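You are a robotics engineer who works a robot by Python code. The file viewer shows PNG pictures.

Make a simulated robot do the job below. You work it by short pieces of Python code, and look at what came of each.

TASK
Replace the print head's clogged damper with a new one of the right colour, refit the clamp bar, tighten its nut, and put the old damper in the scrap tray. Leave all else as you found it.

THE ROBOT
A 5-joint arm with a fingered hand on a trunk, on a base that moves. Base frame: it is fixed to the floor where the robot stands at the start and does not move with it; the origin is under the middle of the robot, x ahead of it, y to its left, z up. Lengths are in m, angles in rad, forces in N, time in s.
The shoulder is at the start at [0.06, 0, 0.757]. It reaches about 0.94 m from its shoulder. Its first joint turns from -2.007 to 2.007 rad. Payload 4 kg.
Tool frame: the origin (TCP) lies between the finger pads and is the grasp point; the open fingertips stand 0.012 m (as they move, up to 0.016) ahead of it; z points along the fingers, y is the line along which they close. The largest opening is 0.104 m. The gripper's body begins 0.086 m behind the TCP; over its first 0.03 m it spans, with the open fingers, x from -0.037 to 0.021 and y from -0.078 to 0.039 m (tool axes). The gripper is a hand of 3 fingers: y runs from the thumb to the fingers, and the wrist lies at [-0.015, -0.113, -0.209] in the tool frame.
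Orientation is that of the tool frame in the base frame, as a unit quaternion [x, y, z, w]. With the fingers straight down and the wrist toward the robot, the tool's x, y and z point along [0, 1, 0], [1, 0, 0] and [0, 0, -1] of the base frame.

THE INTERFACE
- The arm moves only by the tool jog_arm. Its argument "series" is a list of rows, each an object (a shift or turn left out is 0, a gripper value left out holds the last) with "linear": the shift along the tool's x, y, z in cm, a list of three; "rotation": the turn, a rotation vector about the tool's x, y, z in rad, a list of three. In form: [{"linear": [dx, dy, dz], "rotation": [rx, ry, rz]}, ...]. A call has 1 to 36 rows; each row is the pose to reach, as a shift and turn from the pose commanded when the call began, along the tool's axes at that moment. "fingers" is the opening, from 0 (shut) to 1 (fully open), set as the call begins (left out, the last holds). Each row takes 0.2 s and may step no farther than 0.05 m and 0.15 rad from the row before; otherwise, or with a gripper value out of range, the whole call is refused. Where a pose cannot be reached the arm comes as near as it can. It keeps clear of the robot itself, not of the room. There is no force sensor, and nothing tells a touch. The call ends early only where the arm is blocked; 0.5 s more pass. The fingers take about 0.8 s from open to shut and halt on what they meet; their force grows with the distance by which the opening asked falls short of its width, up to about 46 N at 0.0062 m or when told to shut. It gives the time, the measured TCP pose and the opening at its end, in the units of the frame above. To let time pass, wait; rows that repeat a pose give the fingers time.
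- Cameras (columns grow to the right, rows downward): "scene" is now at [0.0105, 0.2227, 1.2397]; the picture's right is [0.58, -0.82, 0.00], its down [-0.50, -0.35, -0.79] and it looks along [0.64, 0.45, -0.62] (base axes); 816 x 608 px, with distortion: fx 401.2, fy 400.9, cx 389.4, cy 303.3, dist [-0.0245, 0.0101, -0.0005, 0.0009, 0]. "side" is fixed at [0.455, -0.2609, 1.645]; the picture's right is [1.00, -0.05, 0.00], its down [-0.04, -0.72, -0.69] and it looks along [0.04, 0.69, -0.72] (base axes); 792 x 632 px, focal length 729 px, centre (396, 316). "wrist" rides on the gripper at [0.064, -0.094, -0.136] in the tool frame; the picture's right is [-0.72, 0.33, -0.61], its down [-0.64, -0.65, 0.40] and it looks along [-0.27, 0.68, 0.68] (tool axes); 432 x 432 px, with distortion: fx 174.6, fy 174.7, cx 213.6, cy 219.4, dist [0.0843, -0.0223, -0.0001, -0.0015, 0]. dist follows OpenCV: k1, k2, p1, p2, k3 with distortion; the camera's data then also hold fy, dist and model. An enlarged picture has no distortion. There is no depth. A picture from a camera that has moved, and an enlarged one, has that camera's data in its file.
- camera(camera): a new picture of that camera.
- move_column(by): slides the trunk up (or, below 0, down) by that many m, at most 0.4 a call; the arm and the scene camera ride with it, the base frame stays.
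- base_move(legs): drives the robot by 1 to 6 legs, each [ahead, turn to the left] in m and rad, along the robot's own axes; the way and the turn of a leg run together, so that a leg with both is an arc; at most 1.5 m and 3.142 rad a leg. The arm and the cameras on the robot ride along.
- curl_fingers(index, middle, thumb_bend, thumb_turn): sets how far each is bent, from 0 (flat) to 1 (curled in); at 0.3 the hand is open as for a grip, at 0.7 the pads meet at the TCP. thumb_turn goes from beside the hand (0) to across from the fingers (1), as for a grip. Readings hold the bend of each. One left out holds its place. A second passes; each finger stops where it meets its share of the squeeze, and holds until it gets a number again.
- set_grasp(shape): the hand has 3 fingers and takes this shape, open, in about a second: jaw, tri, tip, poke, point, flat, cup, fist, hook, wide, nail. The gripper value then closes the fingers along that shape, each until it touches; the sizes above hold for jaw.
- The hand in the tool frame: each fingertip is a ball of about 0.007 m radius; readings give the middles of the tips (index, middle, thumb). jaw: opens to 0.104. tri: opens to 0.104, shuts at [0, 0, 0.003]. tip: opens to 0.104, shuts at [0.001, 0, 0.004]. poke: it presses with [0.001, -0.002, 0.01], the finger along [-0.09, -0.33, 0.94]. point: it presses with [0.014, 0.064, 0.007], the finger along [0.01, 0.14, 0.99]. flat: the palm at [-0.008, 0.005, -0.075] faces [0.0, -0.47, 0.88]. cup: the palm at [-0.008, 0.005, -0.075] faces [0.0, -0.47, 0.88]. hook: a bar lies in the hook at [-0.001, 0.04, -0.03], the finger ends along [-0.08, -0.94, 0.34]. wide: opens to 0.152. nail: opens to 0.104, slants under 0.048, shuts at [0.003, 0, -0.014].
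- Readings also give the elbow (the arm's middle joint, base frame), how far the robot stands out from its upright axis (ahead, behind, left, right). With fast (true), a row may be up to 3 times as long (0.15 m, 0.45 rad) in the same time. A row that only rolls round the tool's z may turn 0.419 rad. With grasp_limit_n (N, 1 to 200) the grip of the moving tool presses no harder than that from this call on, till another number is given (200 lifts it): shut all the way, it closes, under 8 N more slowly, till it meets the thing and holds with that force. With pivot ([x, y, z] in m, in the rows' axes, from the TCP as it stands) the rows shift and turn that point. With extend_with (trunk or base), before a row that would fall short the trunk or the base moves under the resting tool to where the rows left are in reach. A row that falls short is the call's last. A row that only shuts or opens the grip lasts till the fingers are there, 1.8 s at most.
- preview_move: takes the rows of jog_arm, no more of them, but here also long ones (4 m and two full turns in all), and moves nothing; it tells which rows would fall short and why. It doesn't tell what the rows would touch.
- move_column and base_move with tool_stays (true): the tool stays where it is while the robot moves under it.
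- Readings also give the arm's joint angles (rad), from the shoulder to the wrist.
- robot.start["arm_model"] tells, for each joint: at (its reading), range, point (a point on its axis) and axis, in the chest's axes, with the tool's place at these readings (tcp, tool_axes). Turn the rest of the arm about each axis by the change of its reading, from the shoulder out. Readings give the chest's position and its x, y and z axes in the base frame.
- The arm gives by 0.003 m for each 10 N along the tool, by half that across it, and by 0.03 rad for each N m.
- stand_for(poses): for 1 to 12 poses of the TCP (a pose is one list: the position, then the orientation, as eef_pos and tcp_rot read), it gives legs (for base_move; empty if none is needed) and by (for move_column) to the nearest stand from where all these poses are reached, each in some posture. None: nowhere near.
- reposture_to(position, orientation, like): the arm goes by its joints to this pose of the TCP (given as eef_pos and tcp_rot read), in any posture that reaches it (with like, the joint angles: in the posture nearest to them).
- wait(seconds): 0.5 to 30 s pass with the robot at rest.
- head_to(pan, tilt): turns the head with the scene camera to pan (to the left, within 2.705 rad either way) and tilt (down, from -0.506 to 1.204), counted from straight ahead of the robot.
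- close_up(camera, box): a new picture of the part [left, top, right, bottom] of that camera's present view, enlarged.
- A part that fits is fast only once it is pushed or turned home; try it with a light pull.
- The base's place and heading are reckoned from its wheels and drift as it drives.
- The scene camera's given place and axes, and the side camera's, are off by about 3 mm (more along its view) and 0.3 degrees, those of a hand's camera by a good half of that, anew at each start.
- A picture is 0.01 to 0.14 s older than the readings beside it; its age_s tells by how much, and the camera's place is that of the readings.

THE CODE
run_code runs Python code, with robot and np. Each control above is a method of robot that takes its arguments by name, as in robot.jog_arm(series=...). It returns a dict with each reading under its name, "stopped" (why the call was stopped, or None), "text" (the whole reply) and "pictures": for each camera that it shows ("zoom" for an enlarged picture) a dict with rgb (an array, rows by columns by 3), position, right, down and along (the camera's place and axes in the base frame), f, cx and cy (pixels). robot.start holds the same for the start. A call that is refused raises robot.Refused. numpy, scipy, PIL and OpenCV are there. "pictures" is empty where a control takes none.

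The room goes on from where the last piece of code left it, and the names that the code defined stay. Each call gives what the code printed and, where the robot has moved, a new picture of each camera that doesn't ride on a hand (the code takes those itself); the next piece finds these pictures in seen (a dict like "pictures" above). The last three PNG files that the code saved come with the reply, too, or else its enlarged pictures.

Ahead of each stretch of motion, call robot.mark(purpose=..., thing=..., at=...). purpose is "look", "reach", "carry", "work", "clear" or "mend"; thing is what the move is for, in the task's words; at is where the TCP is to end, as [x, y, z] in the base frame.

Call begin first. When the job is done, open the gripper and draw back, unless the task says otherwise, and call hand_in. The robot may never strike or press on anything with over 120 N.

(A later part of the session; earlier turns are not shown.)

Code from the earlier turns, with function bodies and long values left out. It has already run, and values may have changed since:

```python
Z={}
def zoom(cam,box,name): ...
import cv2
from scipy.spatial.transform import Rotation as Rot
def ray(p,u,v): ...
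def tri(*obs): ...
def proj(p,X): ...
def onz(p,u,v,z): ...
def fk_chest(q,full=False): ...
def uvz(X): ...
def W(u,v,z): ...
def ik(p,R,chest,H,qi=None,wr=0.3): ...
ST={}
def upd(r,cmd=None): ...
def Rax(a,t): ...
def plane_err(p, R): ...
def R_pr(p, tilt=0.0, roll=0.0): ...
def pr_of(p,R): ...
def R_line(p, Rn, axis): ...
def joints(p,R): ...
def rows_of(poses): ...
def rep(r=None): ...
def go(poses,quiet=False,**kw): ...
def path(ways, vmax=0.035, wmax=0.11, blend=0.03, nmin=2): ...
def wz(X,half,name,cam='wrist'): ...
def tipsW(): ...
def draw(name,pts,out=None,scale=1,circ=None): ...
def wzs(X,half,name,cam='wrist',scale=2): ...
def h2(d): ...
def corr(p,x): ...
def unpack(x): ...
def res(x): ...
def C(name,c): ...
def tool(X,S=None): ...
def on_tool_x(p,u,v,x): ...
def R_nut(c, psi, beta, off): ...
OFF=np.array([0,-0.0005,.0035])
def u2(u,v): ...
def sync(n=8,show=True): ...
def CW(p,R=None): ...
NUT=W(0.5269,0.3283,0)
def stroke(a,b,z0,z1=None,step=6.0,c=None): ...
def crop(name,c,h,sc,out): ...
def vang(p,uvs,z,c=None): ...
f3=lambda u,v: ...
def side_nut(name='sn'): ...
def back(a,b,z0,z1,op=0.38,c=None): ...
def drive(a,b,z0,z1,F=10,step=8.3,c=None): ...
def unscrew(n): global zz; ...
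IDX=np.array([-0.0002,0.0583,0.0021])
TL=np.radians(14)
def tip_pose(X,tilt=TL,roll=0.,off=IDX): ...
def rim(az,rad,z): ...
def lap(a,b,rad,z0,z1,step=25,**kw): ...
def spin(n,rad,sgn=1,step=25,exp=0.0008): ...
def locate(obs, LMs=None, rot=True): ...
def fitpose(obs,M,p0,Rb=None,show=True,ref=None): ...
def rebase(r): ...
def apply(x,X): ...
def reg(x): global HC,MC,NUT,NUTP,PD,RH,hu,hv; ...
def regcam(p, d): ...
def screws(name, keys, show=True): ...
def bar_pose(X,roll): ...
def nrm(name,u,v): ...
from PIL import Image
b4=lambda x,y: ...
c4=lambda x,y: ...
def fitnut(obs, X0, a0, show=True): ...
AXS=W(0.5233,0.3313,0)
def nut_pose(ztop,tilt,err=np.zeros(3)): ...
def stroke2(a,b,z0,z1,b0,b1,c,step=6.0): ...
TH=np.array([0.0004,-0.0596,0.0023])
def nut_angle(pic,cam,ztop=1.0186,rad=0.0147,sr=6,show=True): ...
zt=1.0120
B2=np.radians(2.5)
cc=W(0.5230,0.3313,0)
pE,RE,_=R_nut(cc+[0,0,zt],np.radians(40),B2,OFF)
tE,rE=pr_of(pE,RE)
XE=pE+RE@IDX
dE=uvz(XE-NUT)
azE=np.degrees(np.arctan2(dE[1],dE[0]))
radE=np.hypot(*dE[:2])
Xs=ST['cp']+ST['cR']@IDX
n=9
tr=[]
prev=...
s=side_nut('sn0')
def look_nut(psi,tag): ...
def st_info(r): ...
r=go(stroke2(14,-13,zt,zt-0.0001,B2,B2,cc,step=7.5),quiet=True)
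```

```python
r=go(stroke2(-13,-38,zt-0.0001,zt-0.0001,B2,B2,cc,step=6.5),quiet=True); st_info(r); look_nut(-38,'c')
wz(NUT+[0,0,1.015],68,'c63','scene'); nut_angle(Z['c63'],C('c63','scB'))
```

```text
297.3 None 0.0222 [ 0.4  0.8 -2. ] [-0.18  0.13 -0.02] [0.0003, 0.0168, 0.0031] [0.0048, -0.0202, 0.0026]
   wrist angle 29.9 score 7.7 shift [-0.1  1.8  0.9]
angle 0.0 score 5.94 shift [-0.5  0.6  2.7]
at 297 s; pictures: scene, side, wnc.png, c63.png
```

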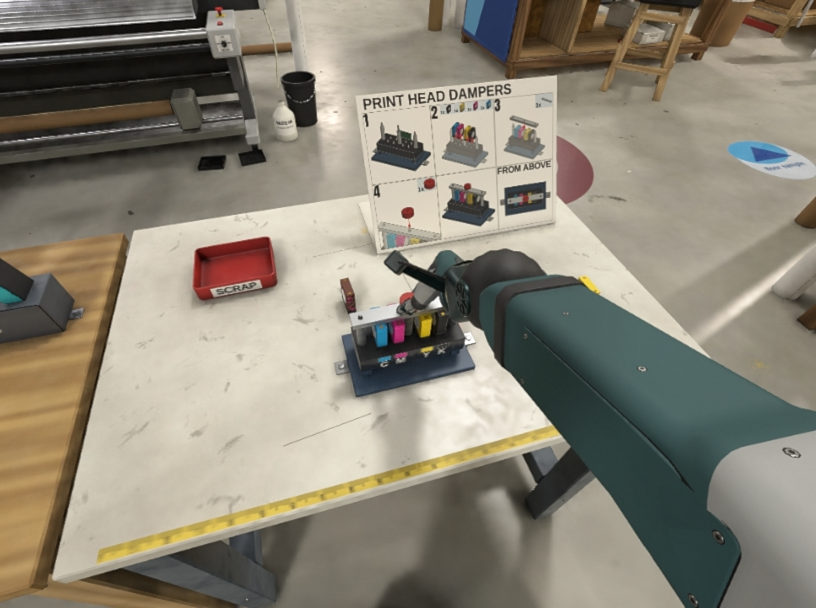

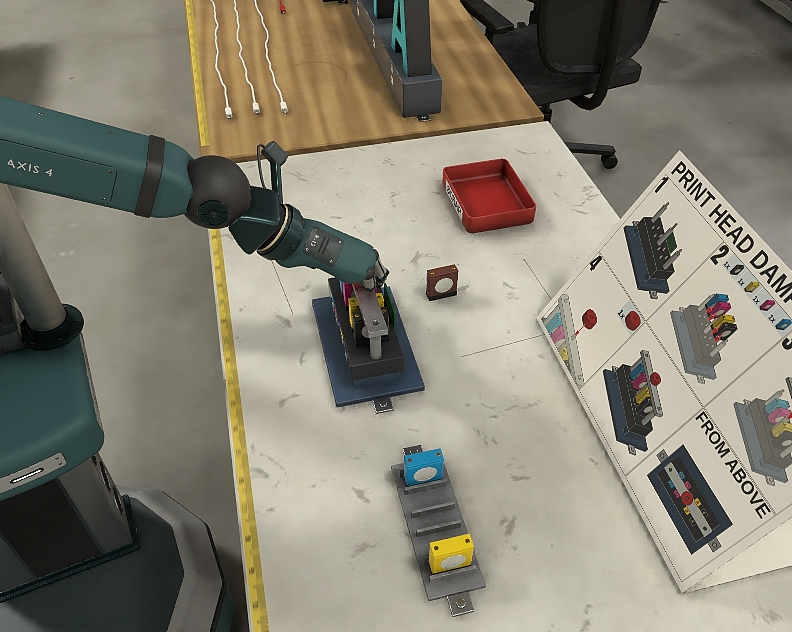

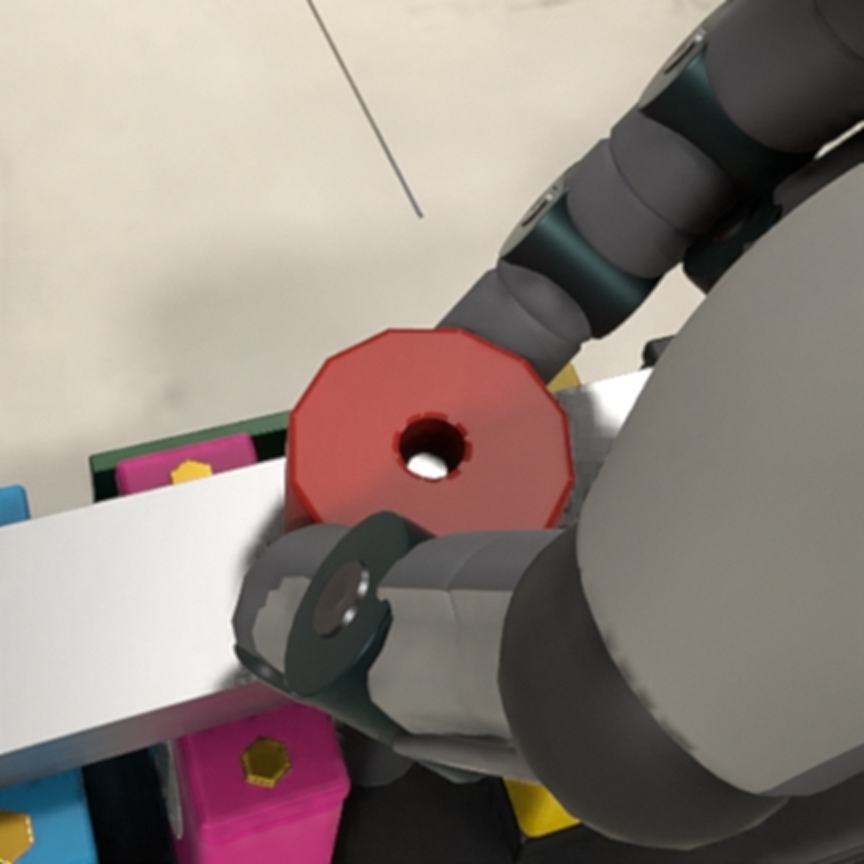

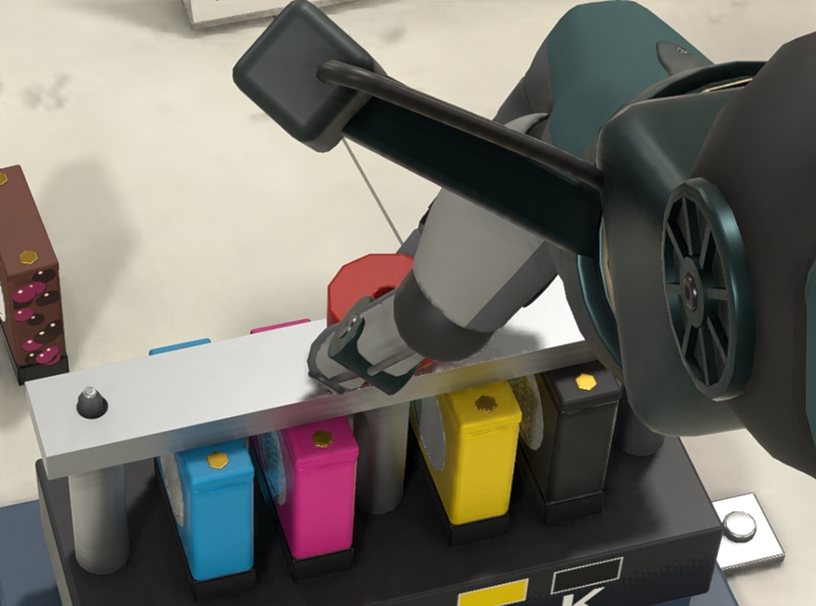

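```python
ps=stroke2(-38,-36.5,zt,zt,B2,B2,cc,step=9)+stroke2(-36.5,12,zt,zt+0.0008,B2,B2,cc,step=13)+stroke2(12,15,zt+0.0008,zt+0.0008,B2,B2,cc,step=13)
r=go(ps,quiet=True,fingers=0.38,fast=True); st_info(r); look_nut(15,'a')
z2=zt+0.0008
r=go([(ST['cp'],ST['cR'])]+stroke2(15,-7,z2,z2,B2,B2,cc,step=6),quiet=True,fingers=0.0,grasp_limit_n=26); st_info(r); look_nut(-7,'b')
```

```text
299.0 None 0.0422 [ 0.7 -0.3  1.5] [-0.12 -0.26 -0.02] [-0.0001, 0.0275, 0.0035] [0.0, -0.0283, 0.0031]
   side [365.55 301.85 543.  ] angle 0.5 score 10.12 shift [-0.3  1.1  1.4]
   wrist angle 0.7 score 7.82 shift [-3.8  0.1  0.3]
301.7 None 0.0234 [ 0.1 -0.7 -0.1] [-0.11  0.12 -0.07] [0.0018, 0.017, 0.0033] [0.0, -0.0197, 0.0013]
   side [365.52 302.05 551.  ] angle 12.1 score 8.62 shift [-0.5  1.2  1.2]
   wrist angle 13.0 score 5.84 shift [-0.2 -1.9 -0.7]
at 302 s; pictures: scene, side, wna.png, snb.png, wnb.png
```

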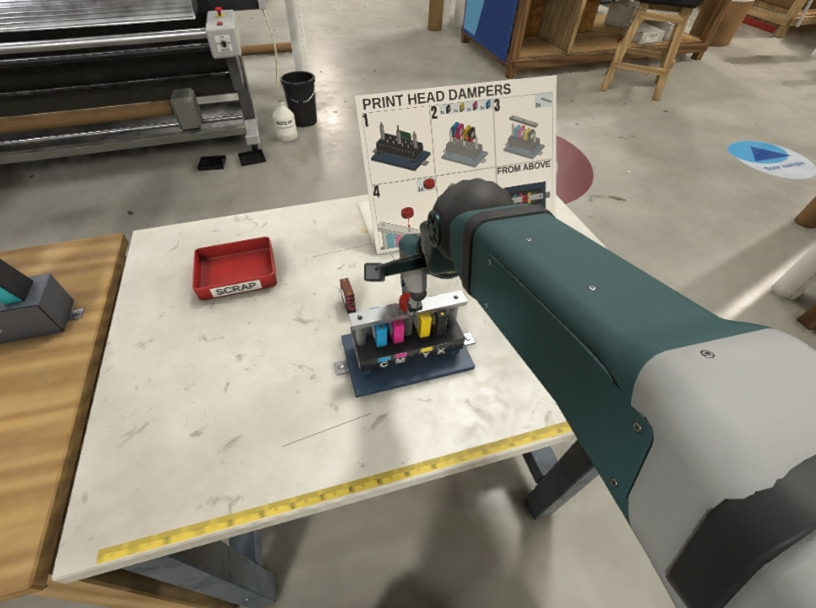

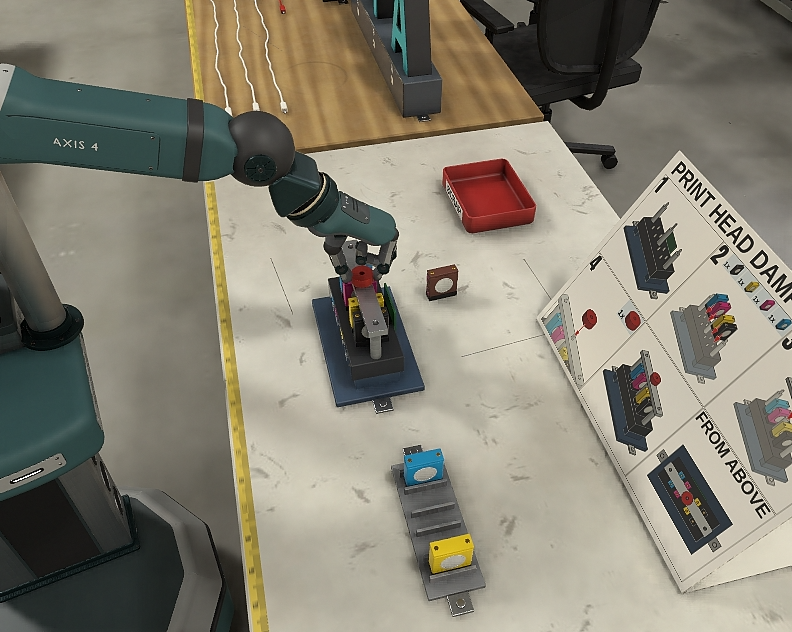

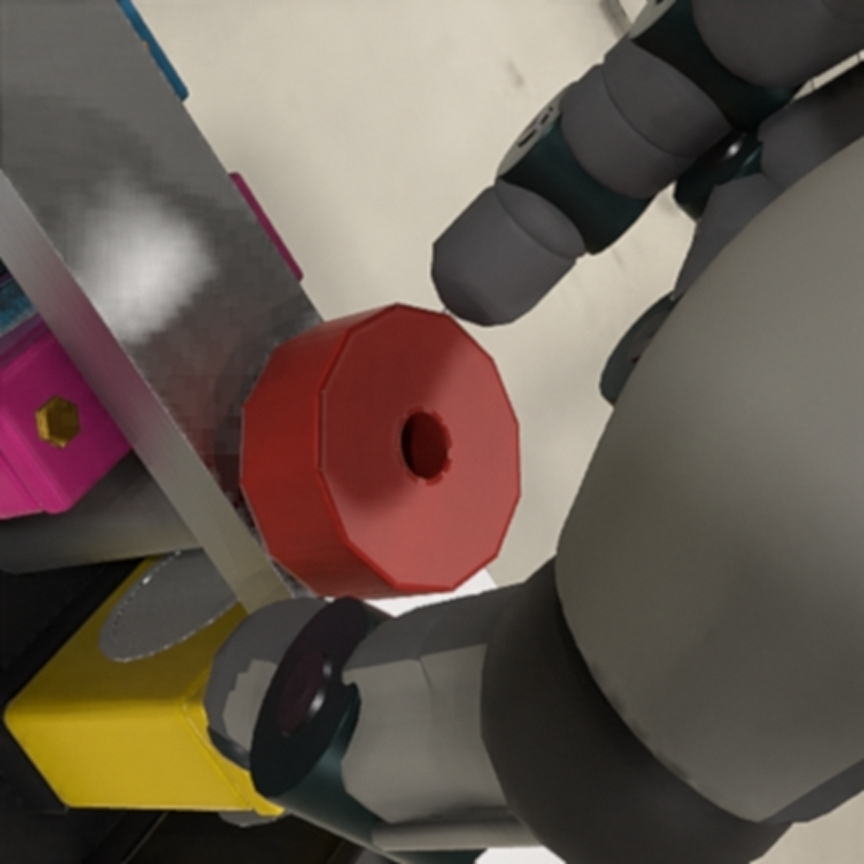

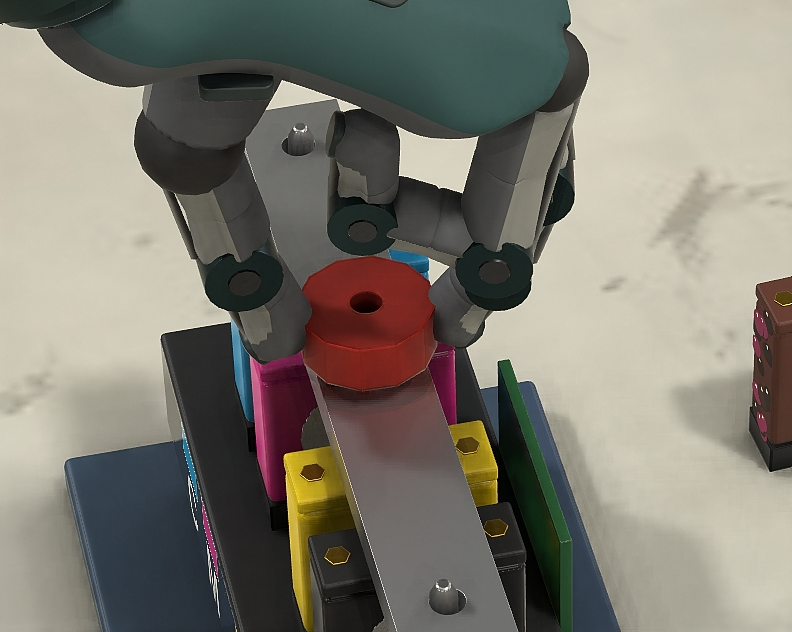

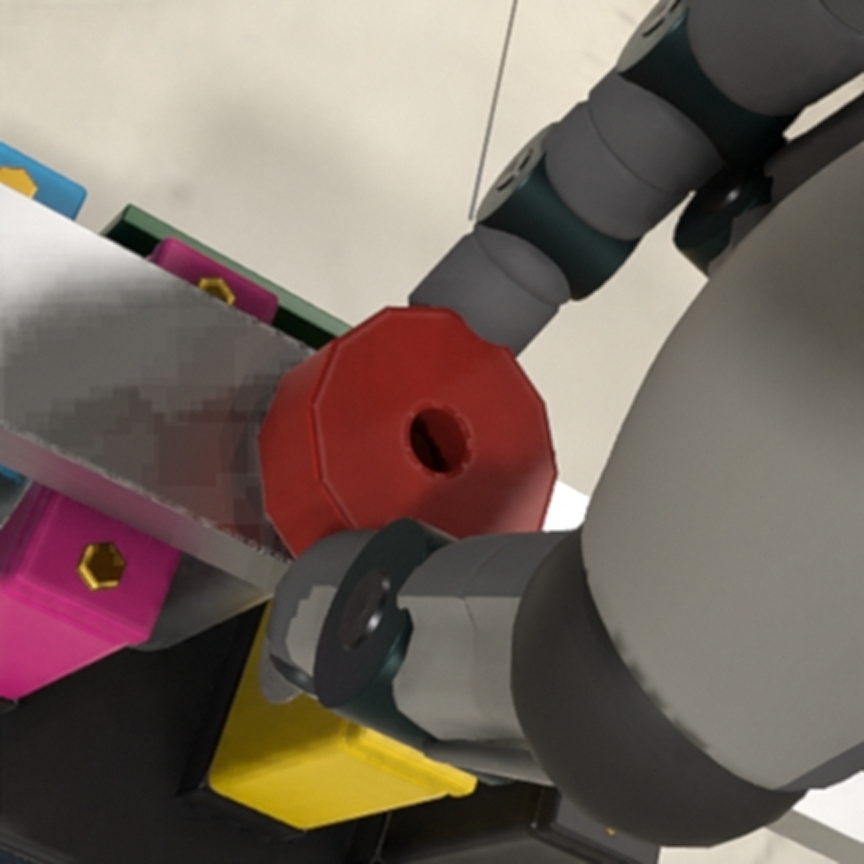

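```python
r=go(stroke2(-7,-29,z2,z2-0.0003,B2,B2,cc,step=6),quiet=True); st_info(r); look_nut(-29,'c')
wz(NUT+[0,0,1.015],68,'c64','scene'); nut_angle(Z['c64'],C('c64','scB'))
```

```text
303.1 None 0.0235 [ 0.6 -0.2  0.4] [-0.23  0.14 -0.05] [0.0011, 0.0176, 0.0041] [0.0, -0.0197, 0.0013]
   wrist angle 21.1 score 6.05 shift [-6.9 -1.8  0.8]
angle 22.7 score 4.82 shift [-0.5  0.5  2.5]
at 303 s; pictures: scene, side, wnc.png, c64.png
```

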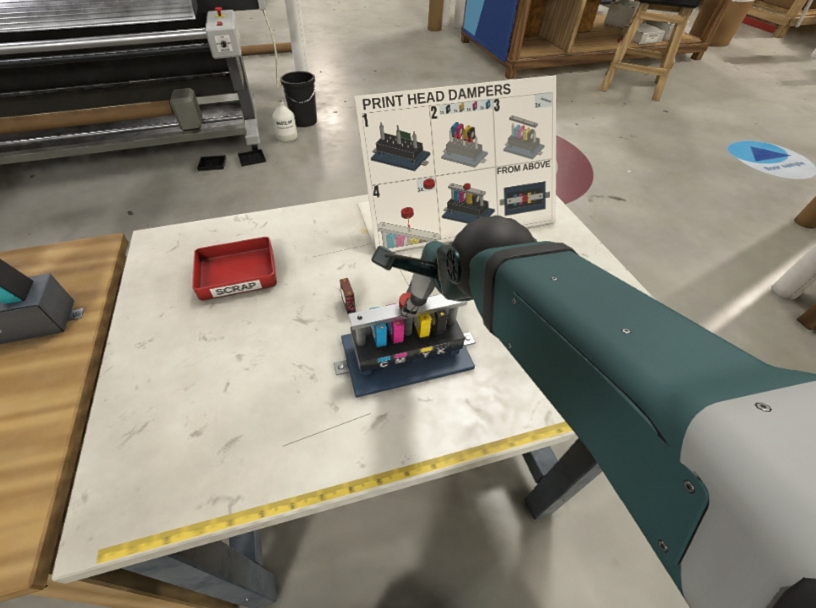

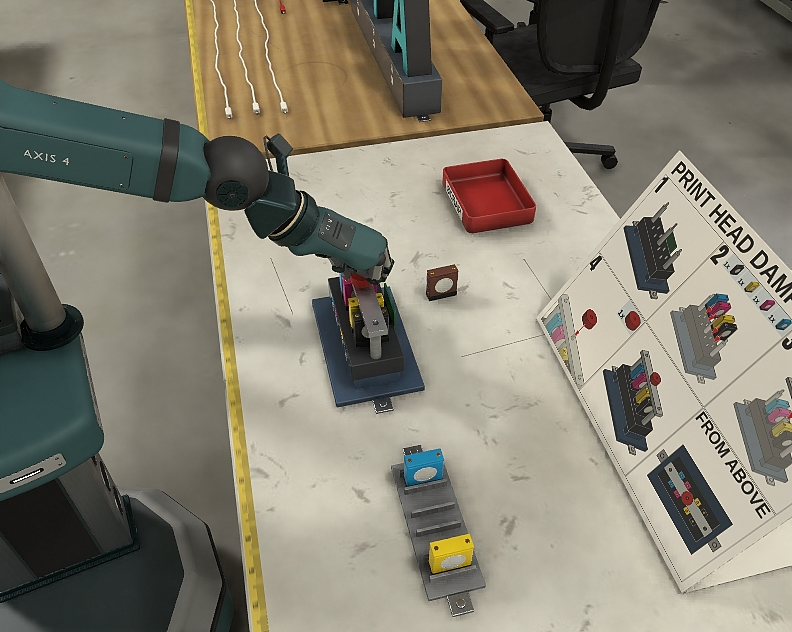

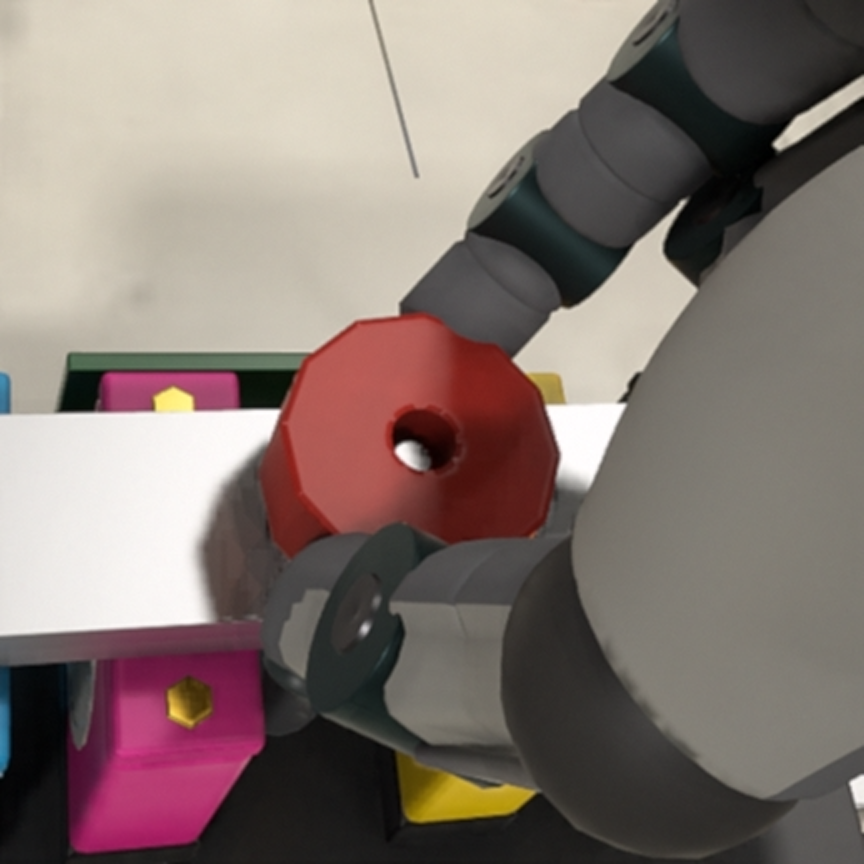

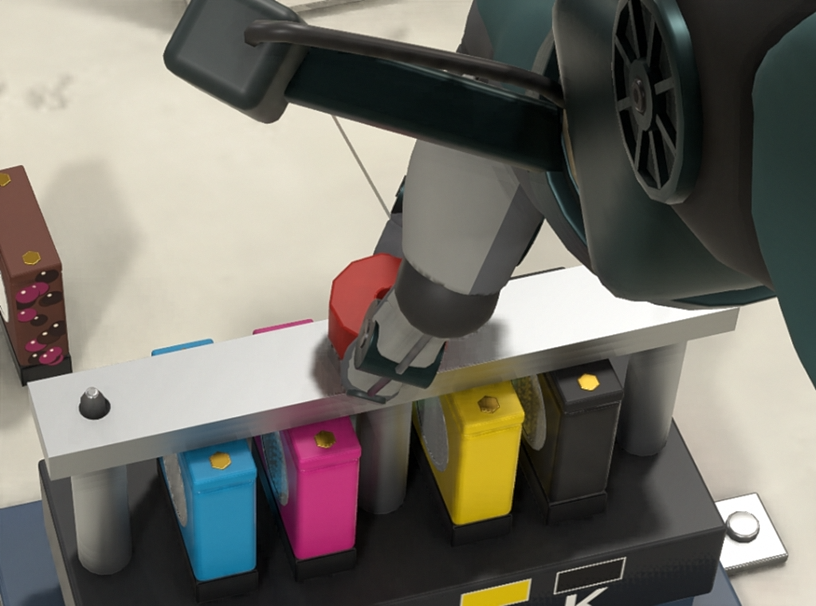

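```python
for k in ('s1','s2','s3','s5','s6','sd_ref1','s54','s58','sna','snb','nut_rest_side'): print(k,Z[k]['f'],Z[k]['cx'],Z[k]['cy'])
def warp_to(p,q):
    # picture p resampled into the frame of q (same camera)
    s=q['f']/p['f']; M=np.array([[s,0,q['cx']-s*p['cx']],[0,s,q['cy']-s*p['cy']]]); return cv2.warpAffine(p['rgb'],M,q['rgb'].shape[1::-1],flags=cv2.INTER_CUBIC)
def shift(a,b,box):
    x0,y0,x1,y1=box; g=lambda im:cv2.GaussianBlur(cv2.cvtColor(im,cv2.COLOR_RGB2GRAY).astype(np.float32),(0,0),1.0)
    A=g(a)[y0:y1,x0:x1]; Bq=g(b)[y0:y1,x0:x1]; M=np.eye(2,3,dtype=np.float32)
    try: cc_,M=cv2.findTransformECC(A,Bq,M,cv2.MOTION_TRANSLATION,(3,100,1e-6),None,1)
    except Exception as e: return None
    return M[:,2].round(2),round(cc_,3)
q=zoom('side',[296,250,446,370],'k_now'); 
a=warp_to(Z['sd_ref1'],q); 
Image.fromarray(a).save('a.png')
```

```text
s1 3206.0 558.8 613.0
s2 3206.0 558.8 639.4
s3 4371.9 564.0 559.0
s5 4371.9 570.0 559.0
s6 4371.9 570.0 559.0
sd_ref1 4111.6 565.3 474.0
s54 4111.6 565.3 474.0
s58 4371.9 570.0 559.0
sna 4371.9 570.0 559.0
snb 4371.9 570.0 559.0
nut_rest_side 4371.9 570.0 559.0
at 303 s; pictures: k_now.png, a.png
```

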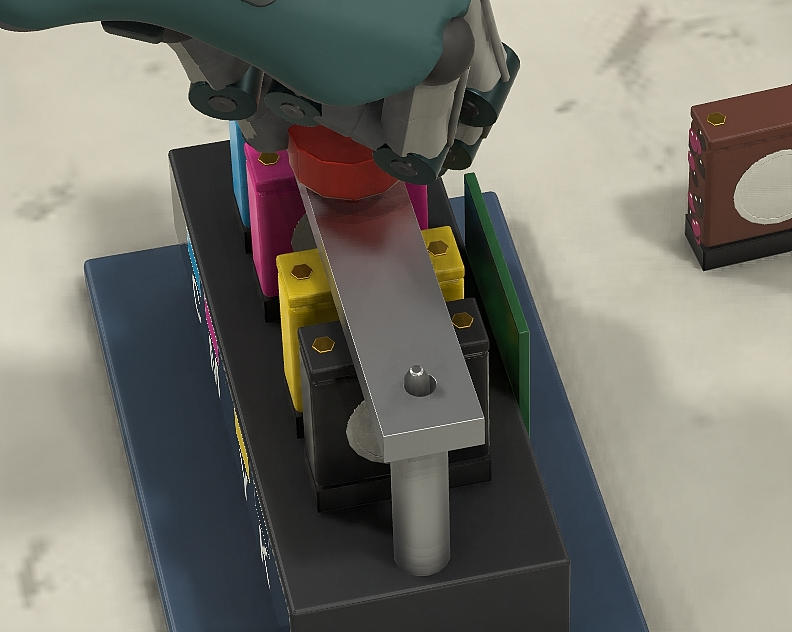

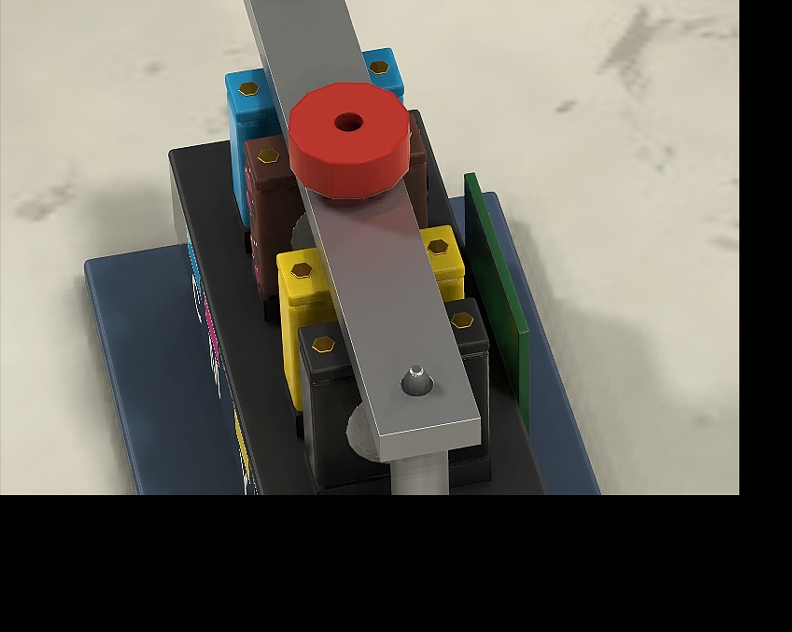

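```python
def ang(psi,tag):
    if psi>-8:
        s=side_nut('sn'+tag); a=nut_angle(Z['sn'+tag],C('sn'+tag,'side'),ztop=1.0183,show=False); print('    side',np.round(s,2) if s else None,round(a,1))
    else:
        wzs(AXS+[0,0,1.0186],45,'wn'+tag); a=nut_angle(Z['wn'+tag],CW(Z['wn'+tag]),ztop=1.0183,sr=9,show=False); print('    wrist',round(a,1))
    return a
def swing(a,b,z0,z1):
    d=b-a
    ps=stroke2(a,a+0.03*d,z0,z0,B2,B2,cc,step=9)+stroke2(a+0.03*d,a+0.95*d,z0,z1,B2,B2,cc,step=14)+stroke2(a+0.95*d,b,z1,z1,B2,B2,cc,step=14)
    return go(ps,quiet=True,fingers=0.38,fast=True)
z2=1.0122
r=swing(-29,36,1.0125,z2); st_info(r); a0=ang(36,'a'); psi=36
for i,nx in enumerate((12,-12,-36)):
    r=go(([(ST['cp'],ST['cR'])] if i==0 else [])+stroke2(psi,nx,z2,z2,B2,B2,cc,step=7),quiet=True,fingers=0.0,grasp_limit_n=24); st_info(r); psi=nx
    a1=ang(psi,'bcd'[i]); print('    turned (mod 30)',round((a0-a1+3)%30-3,1)); a0=a1
```

```text
305.1 None 0.041 [ 1.7 -0.2  0. ] [-0.2  -0.26  0.07] [0.0003, 0.0258, 0.0041] [-0.0001, -0.0277, 0.0018]
    side [365.74 301.87 547.  ] 23.9
307.4 None 0.0252 [ 0.3 -1.9 -0.7] [ 0.02 -0.04 -0.31] [0.0087, 0.0154, 0.0037] [-0.0029, -0.0198, 0.0021]
    side [365.76 302.25 535.  ] 15.6
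    turned (mod 30) 8.3
308.9 None 0.018 [ 6.9  5.1 -0.6] [ 0.09 -0.37  0.12] [0.0009, 0.0122, 0.0035] [0.0147, 0.0033, -0.0057]
    wrist 23.9
    turned (mod 30) 21.7
310.3 None 0.0122 [10.9  4.7 -0.1] [ 0.25 -0.33  0.16] [0.0016, 0.0085, 0.0033] [0.0107, 0.0051, -0.0057]
    wrist 22.8
    turned (mod 30) 1.1
at 310 s; pictures: scene, side, snb.png, wnc.png, wnd.png
```

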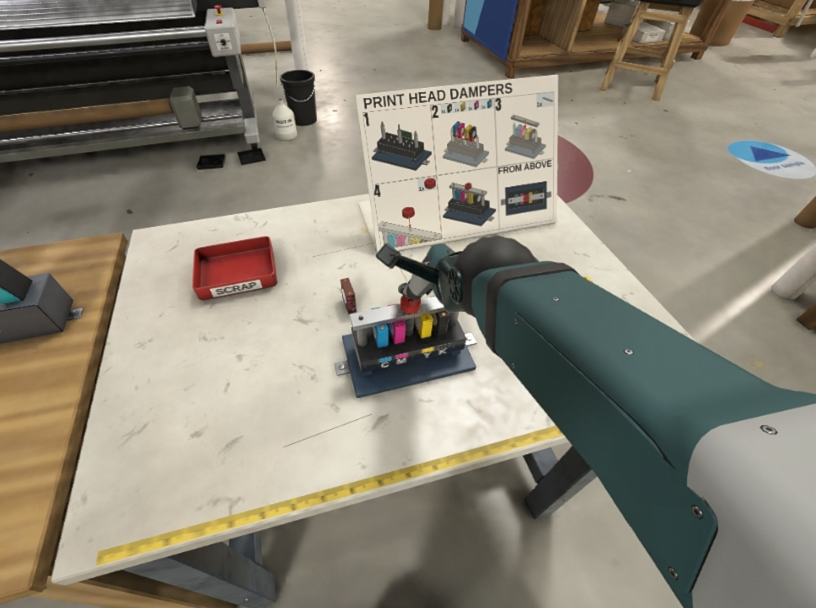

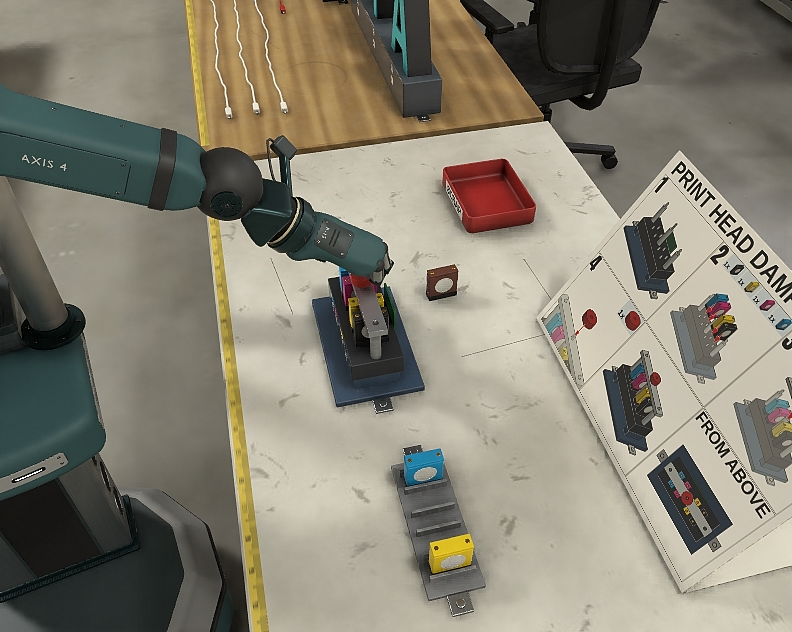

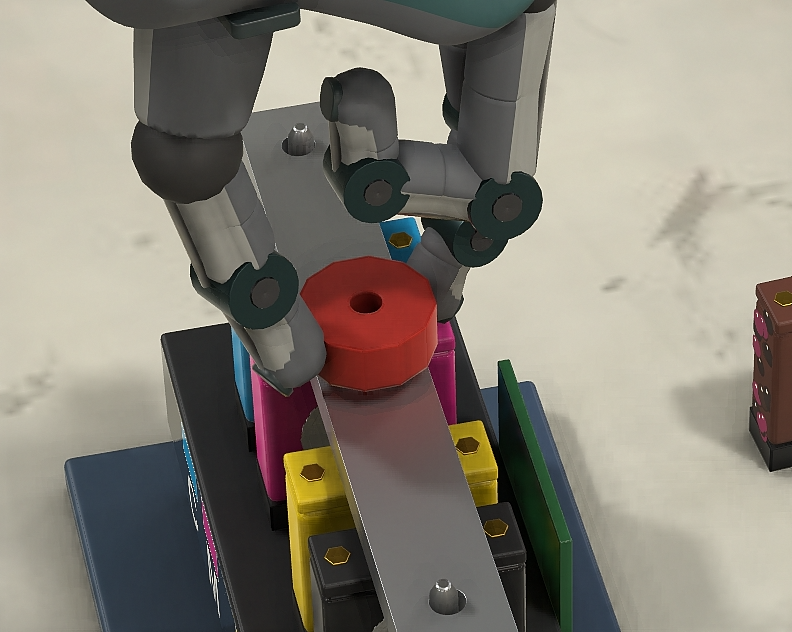

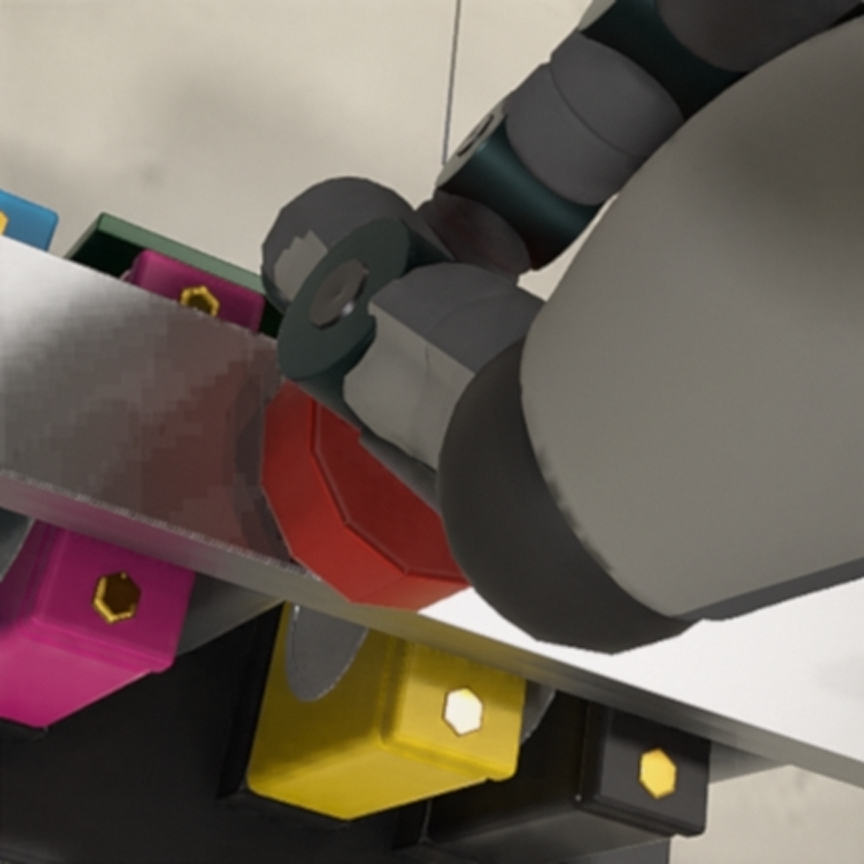

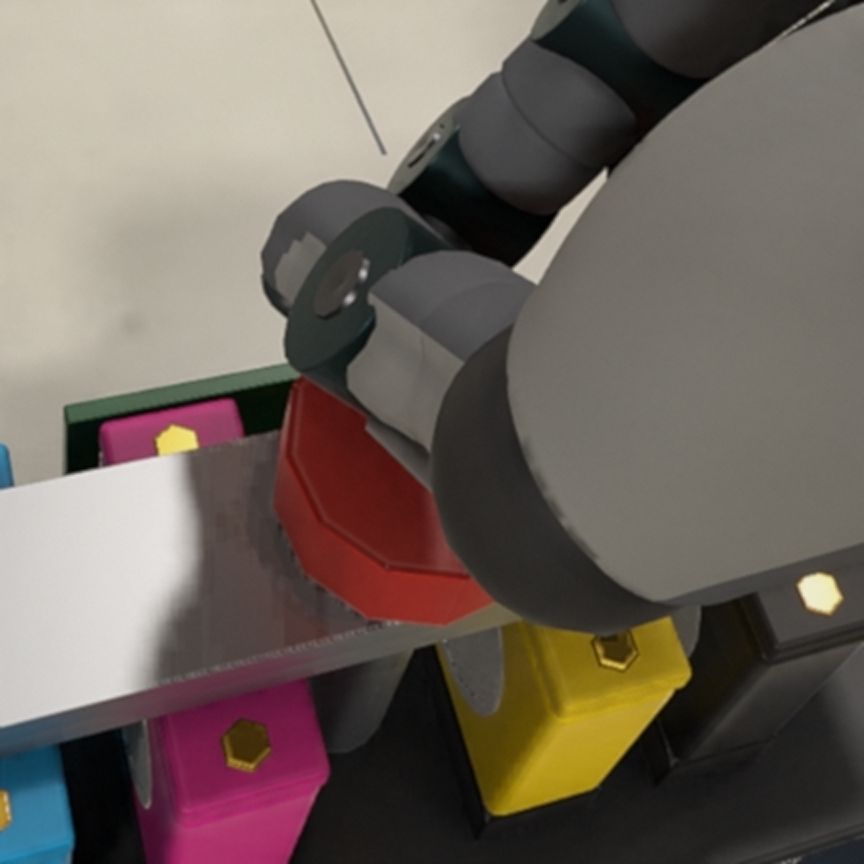

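```python
robot.mark(purpose='mend',thing='nut',at=(cc+[0,0,1.016]).tolist())
ps=[R_nut(cc+[0,0,z2+0.004],np.radians(-36),B2,OFF)[:2],R_nut(cc+[0,0,z2+0.008],np.radians(-35),B2,OFF)[:2]]+stroke2(-35,-15,z2+0.008,z2+0.006,B2,B2,cc,step=8)+stroke2(-15,14,z2+0.006,1.0112,B2,np.radians(0),cc,step=8)
r=go(ps,quiet=True,fingers=0.45); st_info(r); a0=ang(14,'a'); print([uvz(t-AXS) for t in tipsW()])
wzs(AXS+[0,0,1.0186],45,'w65'); wz(NUT+[0,0,1.015],68,'c65','scene')
```

```text
312.9 None 0.0472 [ 0.8 -2.4  0.3] [ 0.16 -0.14 -0.06] [-0.0002, 0.0302, 0.0044] [-0.0001, -0.0303, 0.0023]
    side [365.42 301.93 548.  ] 26.4
[array([0.0306, 0.0037, 1.0107]), array([-0.0032, -0.0031,  1.0632]), array([-0.0286, -0.0084,  1.0126])]
at 313 s; pictures: scene, side, sna.png, w65.png, c65.png
```

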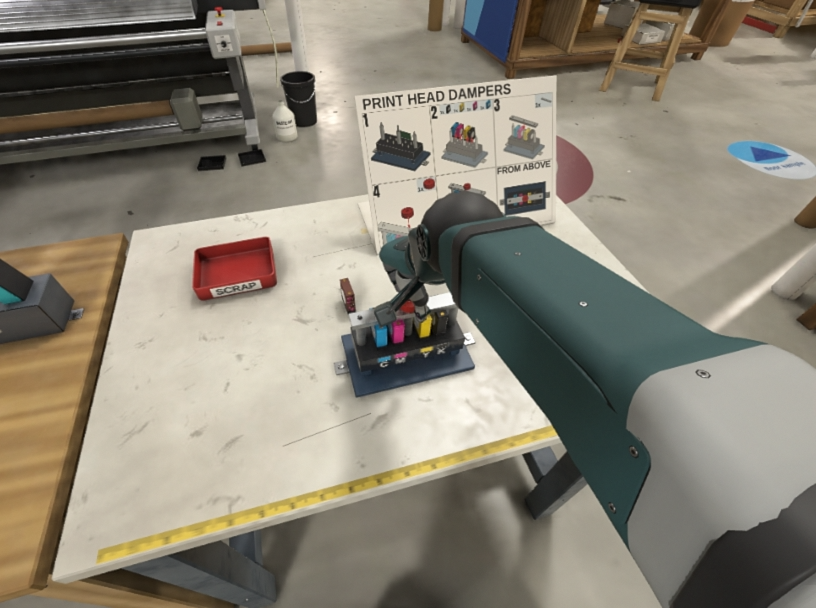

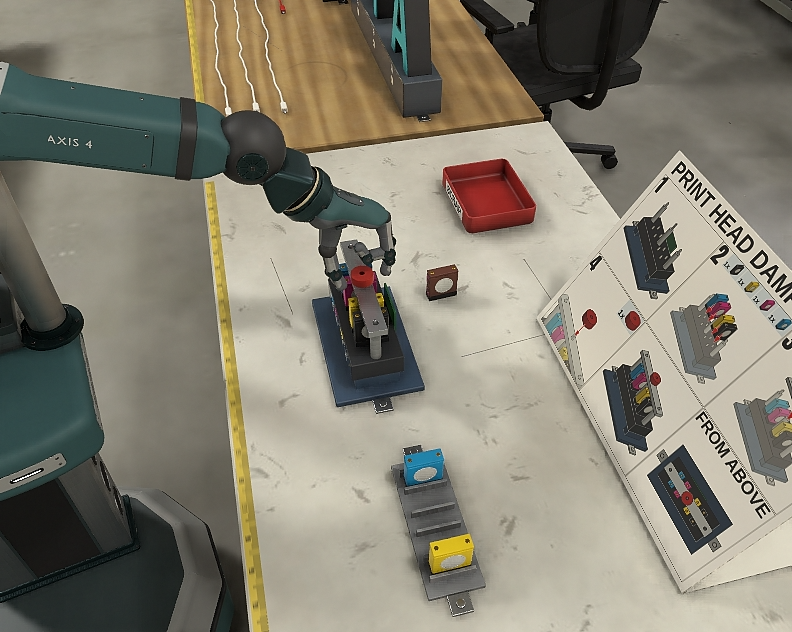

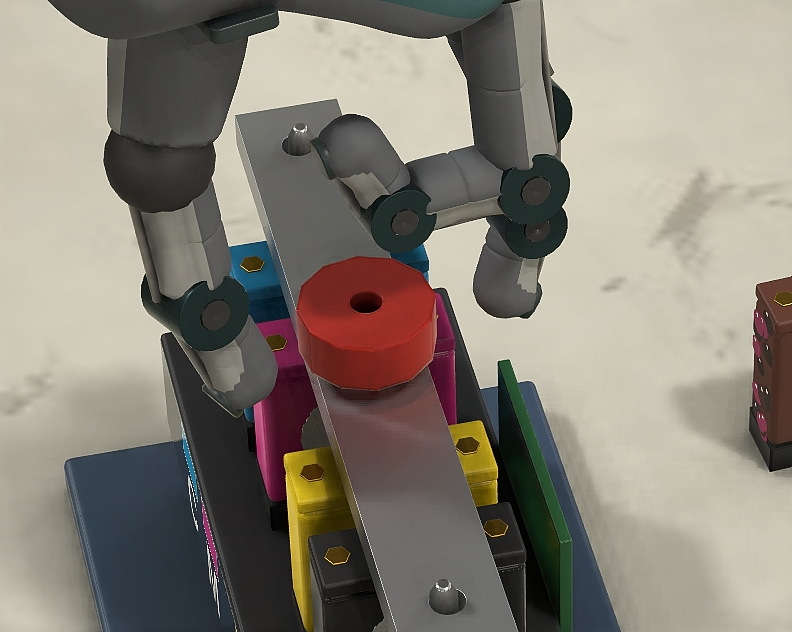

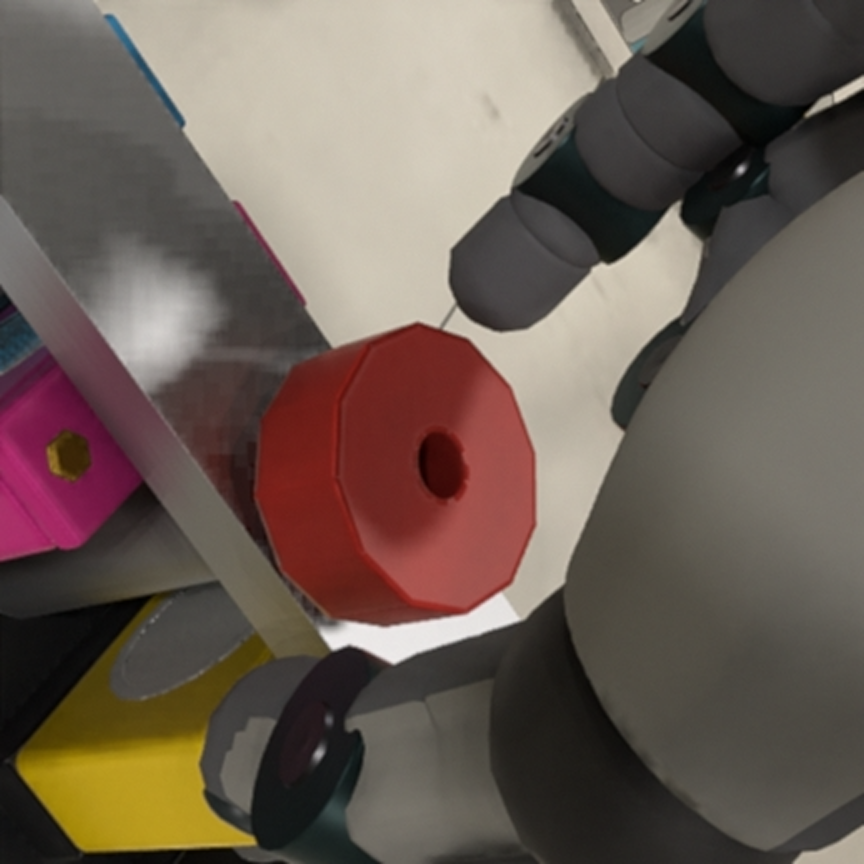

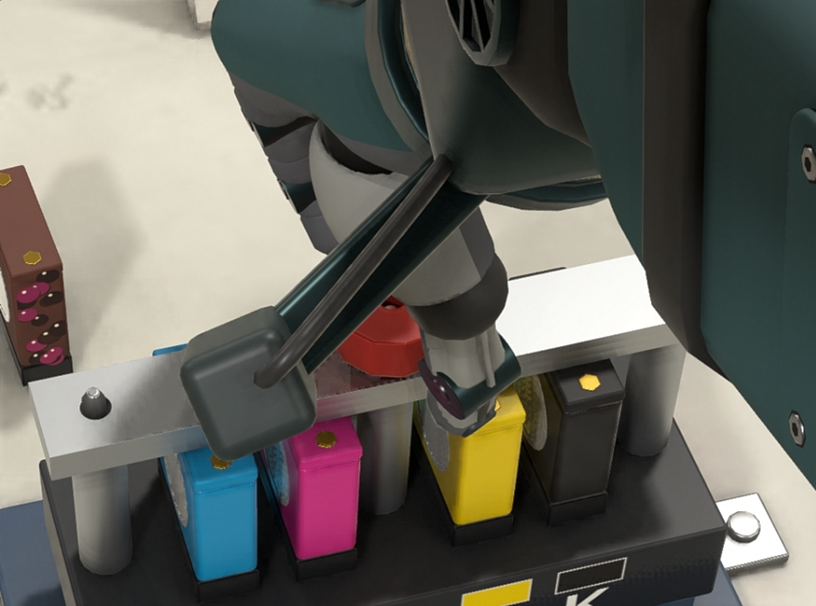

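```python
nut_angle(Z['sna'],C('sna','side'),ztop=1.0185); nut_angle(Z['sd_ref1'],C('sd_ref1','side'),ztop=1.0185); nut_angle(Z['s1'],C('s1','side'),ztop=1.0185)
w=CW(Z['w65']); Xn=onz(w,*u2(443,465),1.0184); print(uvz(Xn),(1000*tool(Xn)).round(1),(1000*tool(Xn-[0,0,0.006])).round(1))
w=regcam(CW(Z['w65']),h2({'Mf':(69,455)}))
S=C('sna','side'); print([proj(S,t).round(0) for t in tipsW()])
print(uvz(ST['cp']+ST['cR']@OFF),uvz(ST['p']+ST['R']@OFF))
```

```text
angle 26.4 score 10.0 shift [-0.3  1.   1.6]
angle 29.7 score 10.48 shift [-0.5  0.3  1.4]
angle 0.2 score 10.09 shift [-0.6  0.1  1.4]
[0.5226 0.3295 1.0184] [-0.4 -1.6 -3.5] [ 0.7 -1.6  2.4]
 cam shift [ 0.7  2.  -0.1] res 0.1
[array([503., 294.]), array([347., 152.]), array([242., 371.])]
[0.523  0.3313 1.0112] [0.5238 0.3289 1.0114]
at 313 s; pictures: none, as the robot has not moved
```

```python
robot.mark(purpose='work',thing='nut',at=(cc+[0,0,1.0147]).tolist())
cc=W(0.5230,0.3319,0); z3=1.0112; psi=14
for i,nx in enumerate((0,-14)):
    r=go(([R_nut(cc+[0,0,z3],np.radians(14),0,OFF)[:2]]*2 if i==0 else [])+stroke2(psi,nx,z3,z3,0,0,cc,step=4.5),quiet=True,fingers=0.0,grasp_limit_n=20); st_info(r); psi=nx
    a1=ang(0,'bc'[i]); print('    turned (mod 30)',round((a0-a1+3)%30-3,1)); a0=a1
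    if r['opening']<0.021: break
wzs(AXS+[0,0,1.0186],45,'w66'); nut_angle(Z['w66'],CW(Z['w66']),ztop=1.0183,sr=9)
```

```text
314.6 None 0.0246 [ 0.9 -0.7 -2. ] [-0.08  0.09  0.02] [0.0021, 0.0184, 0.0045] [-0.0026, -0.0202, 0.0032]
    side [365.43 302.5  549.  ] 25.6
    turned (mod 30) 0.8
315.8 None 0.0221 [ 0.9 -1.4  0.1] [-0.15 -0.04  0.19] [-0.0004, 0.0183, 0.004] [-0.0037, -0.0199, 0.0022]
    side [365.48 302.39 553.  ] 24.9
    turned (mod 30) 0.7
angle 24.9 score 6.89 shift [ 8.1  1.2 -0.9]
at 316 s; pictures: scene, side, snb.png, snc.png, w66.png
```

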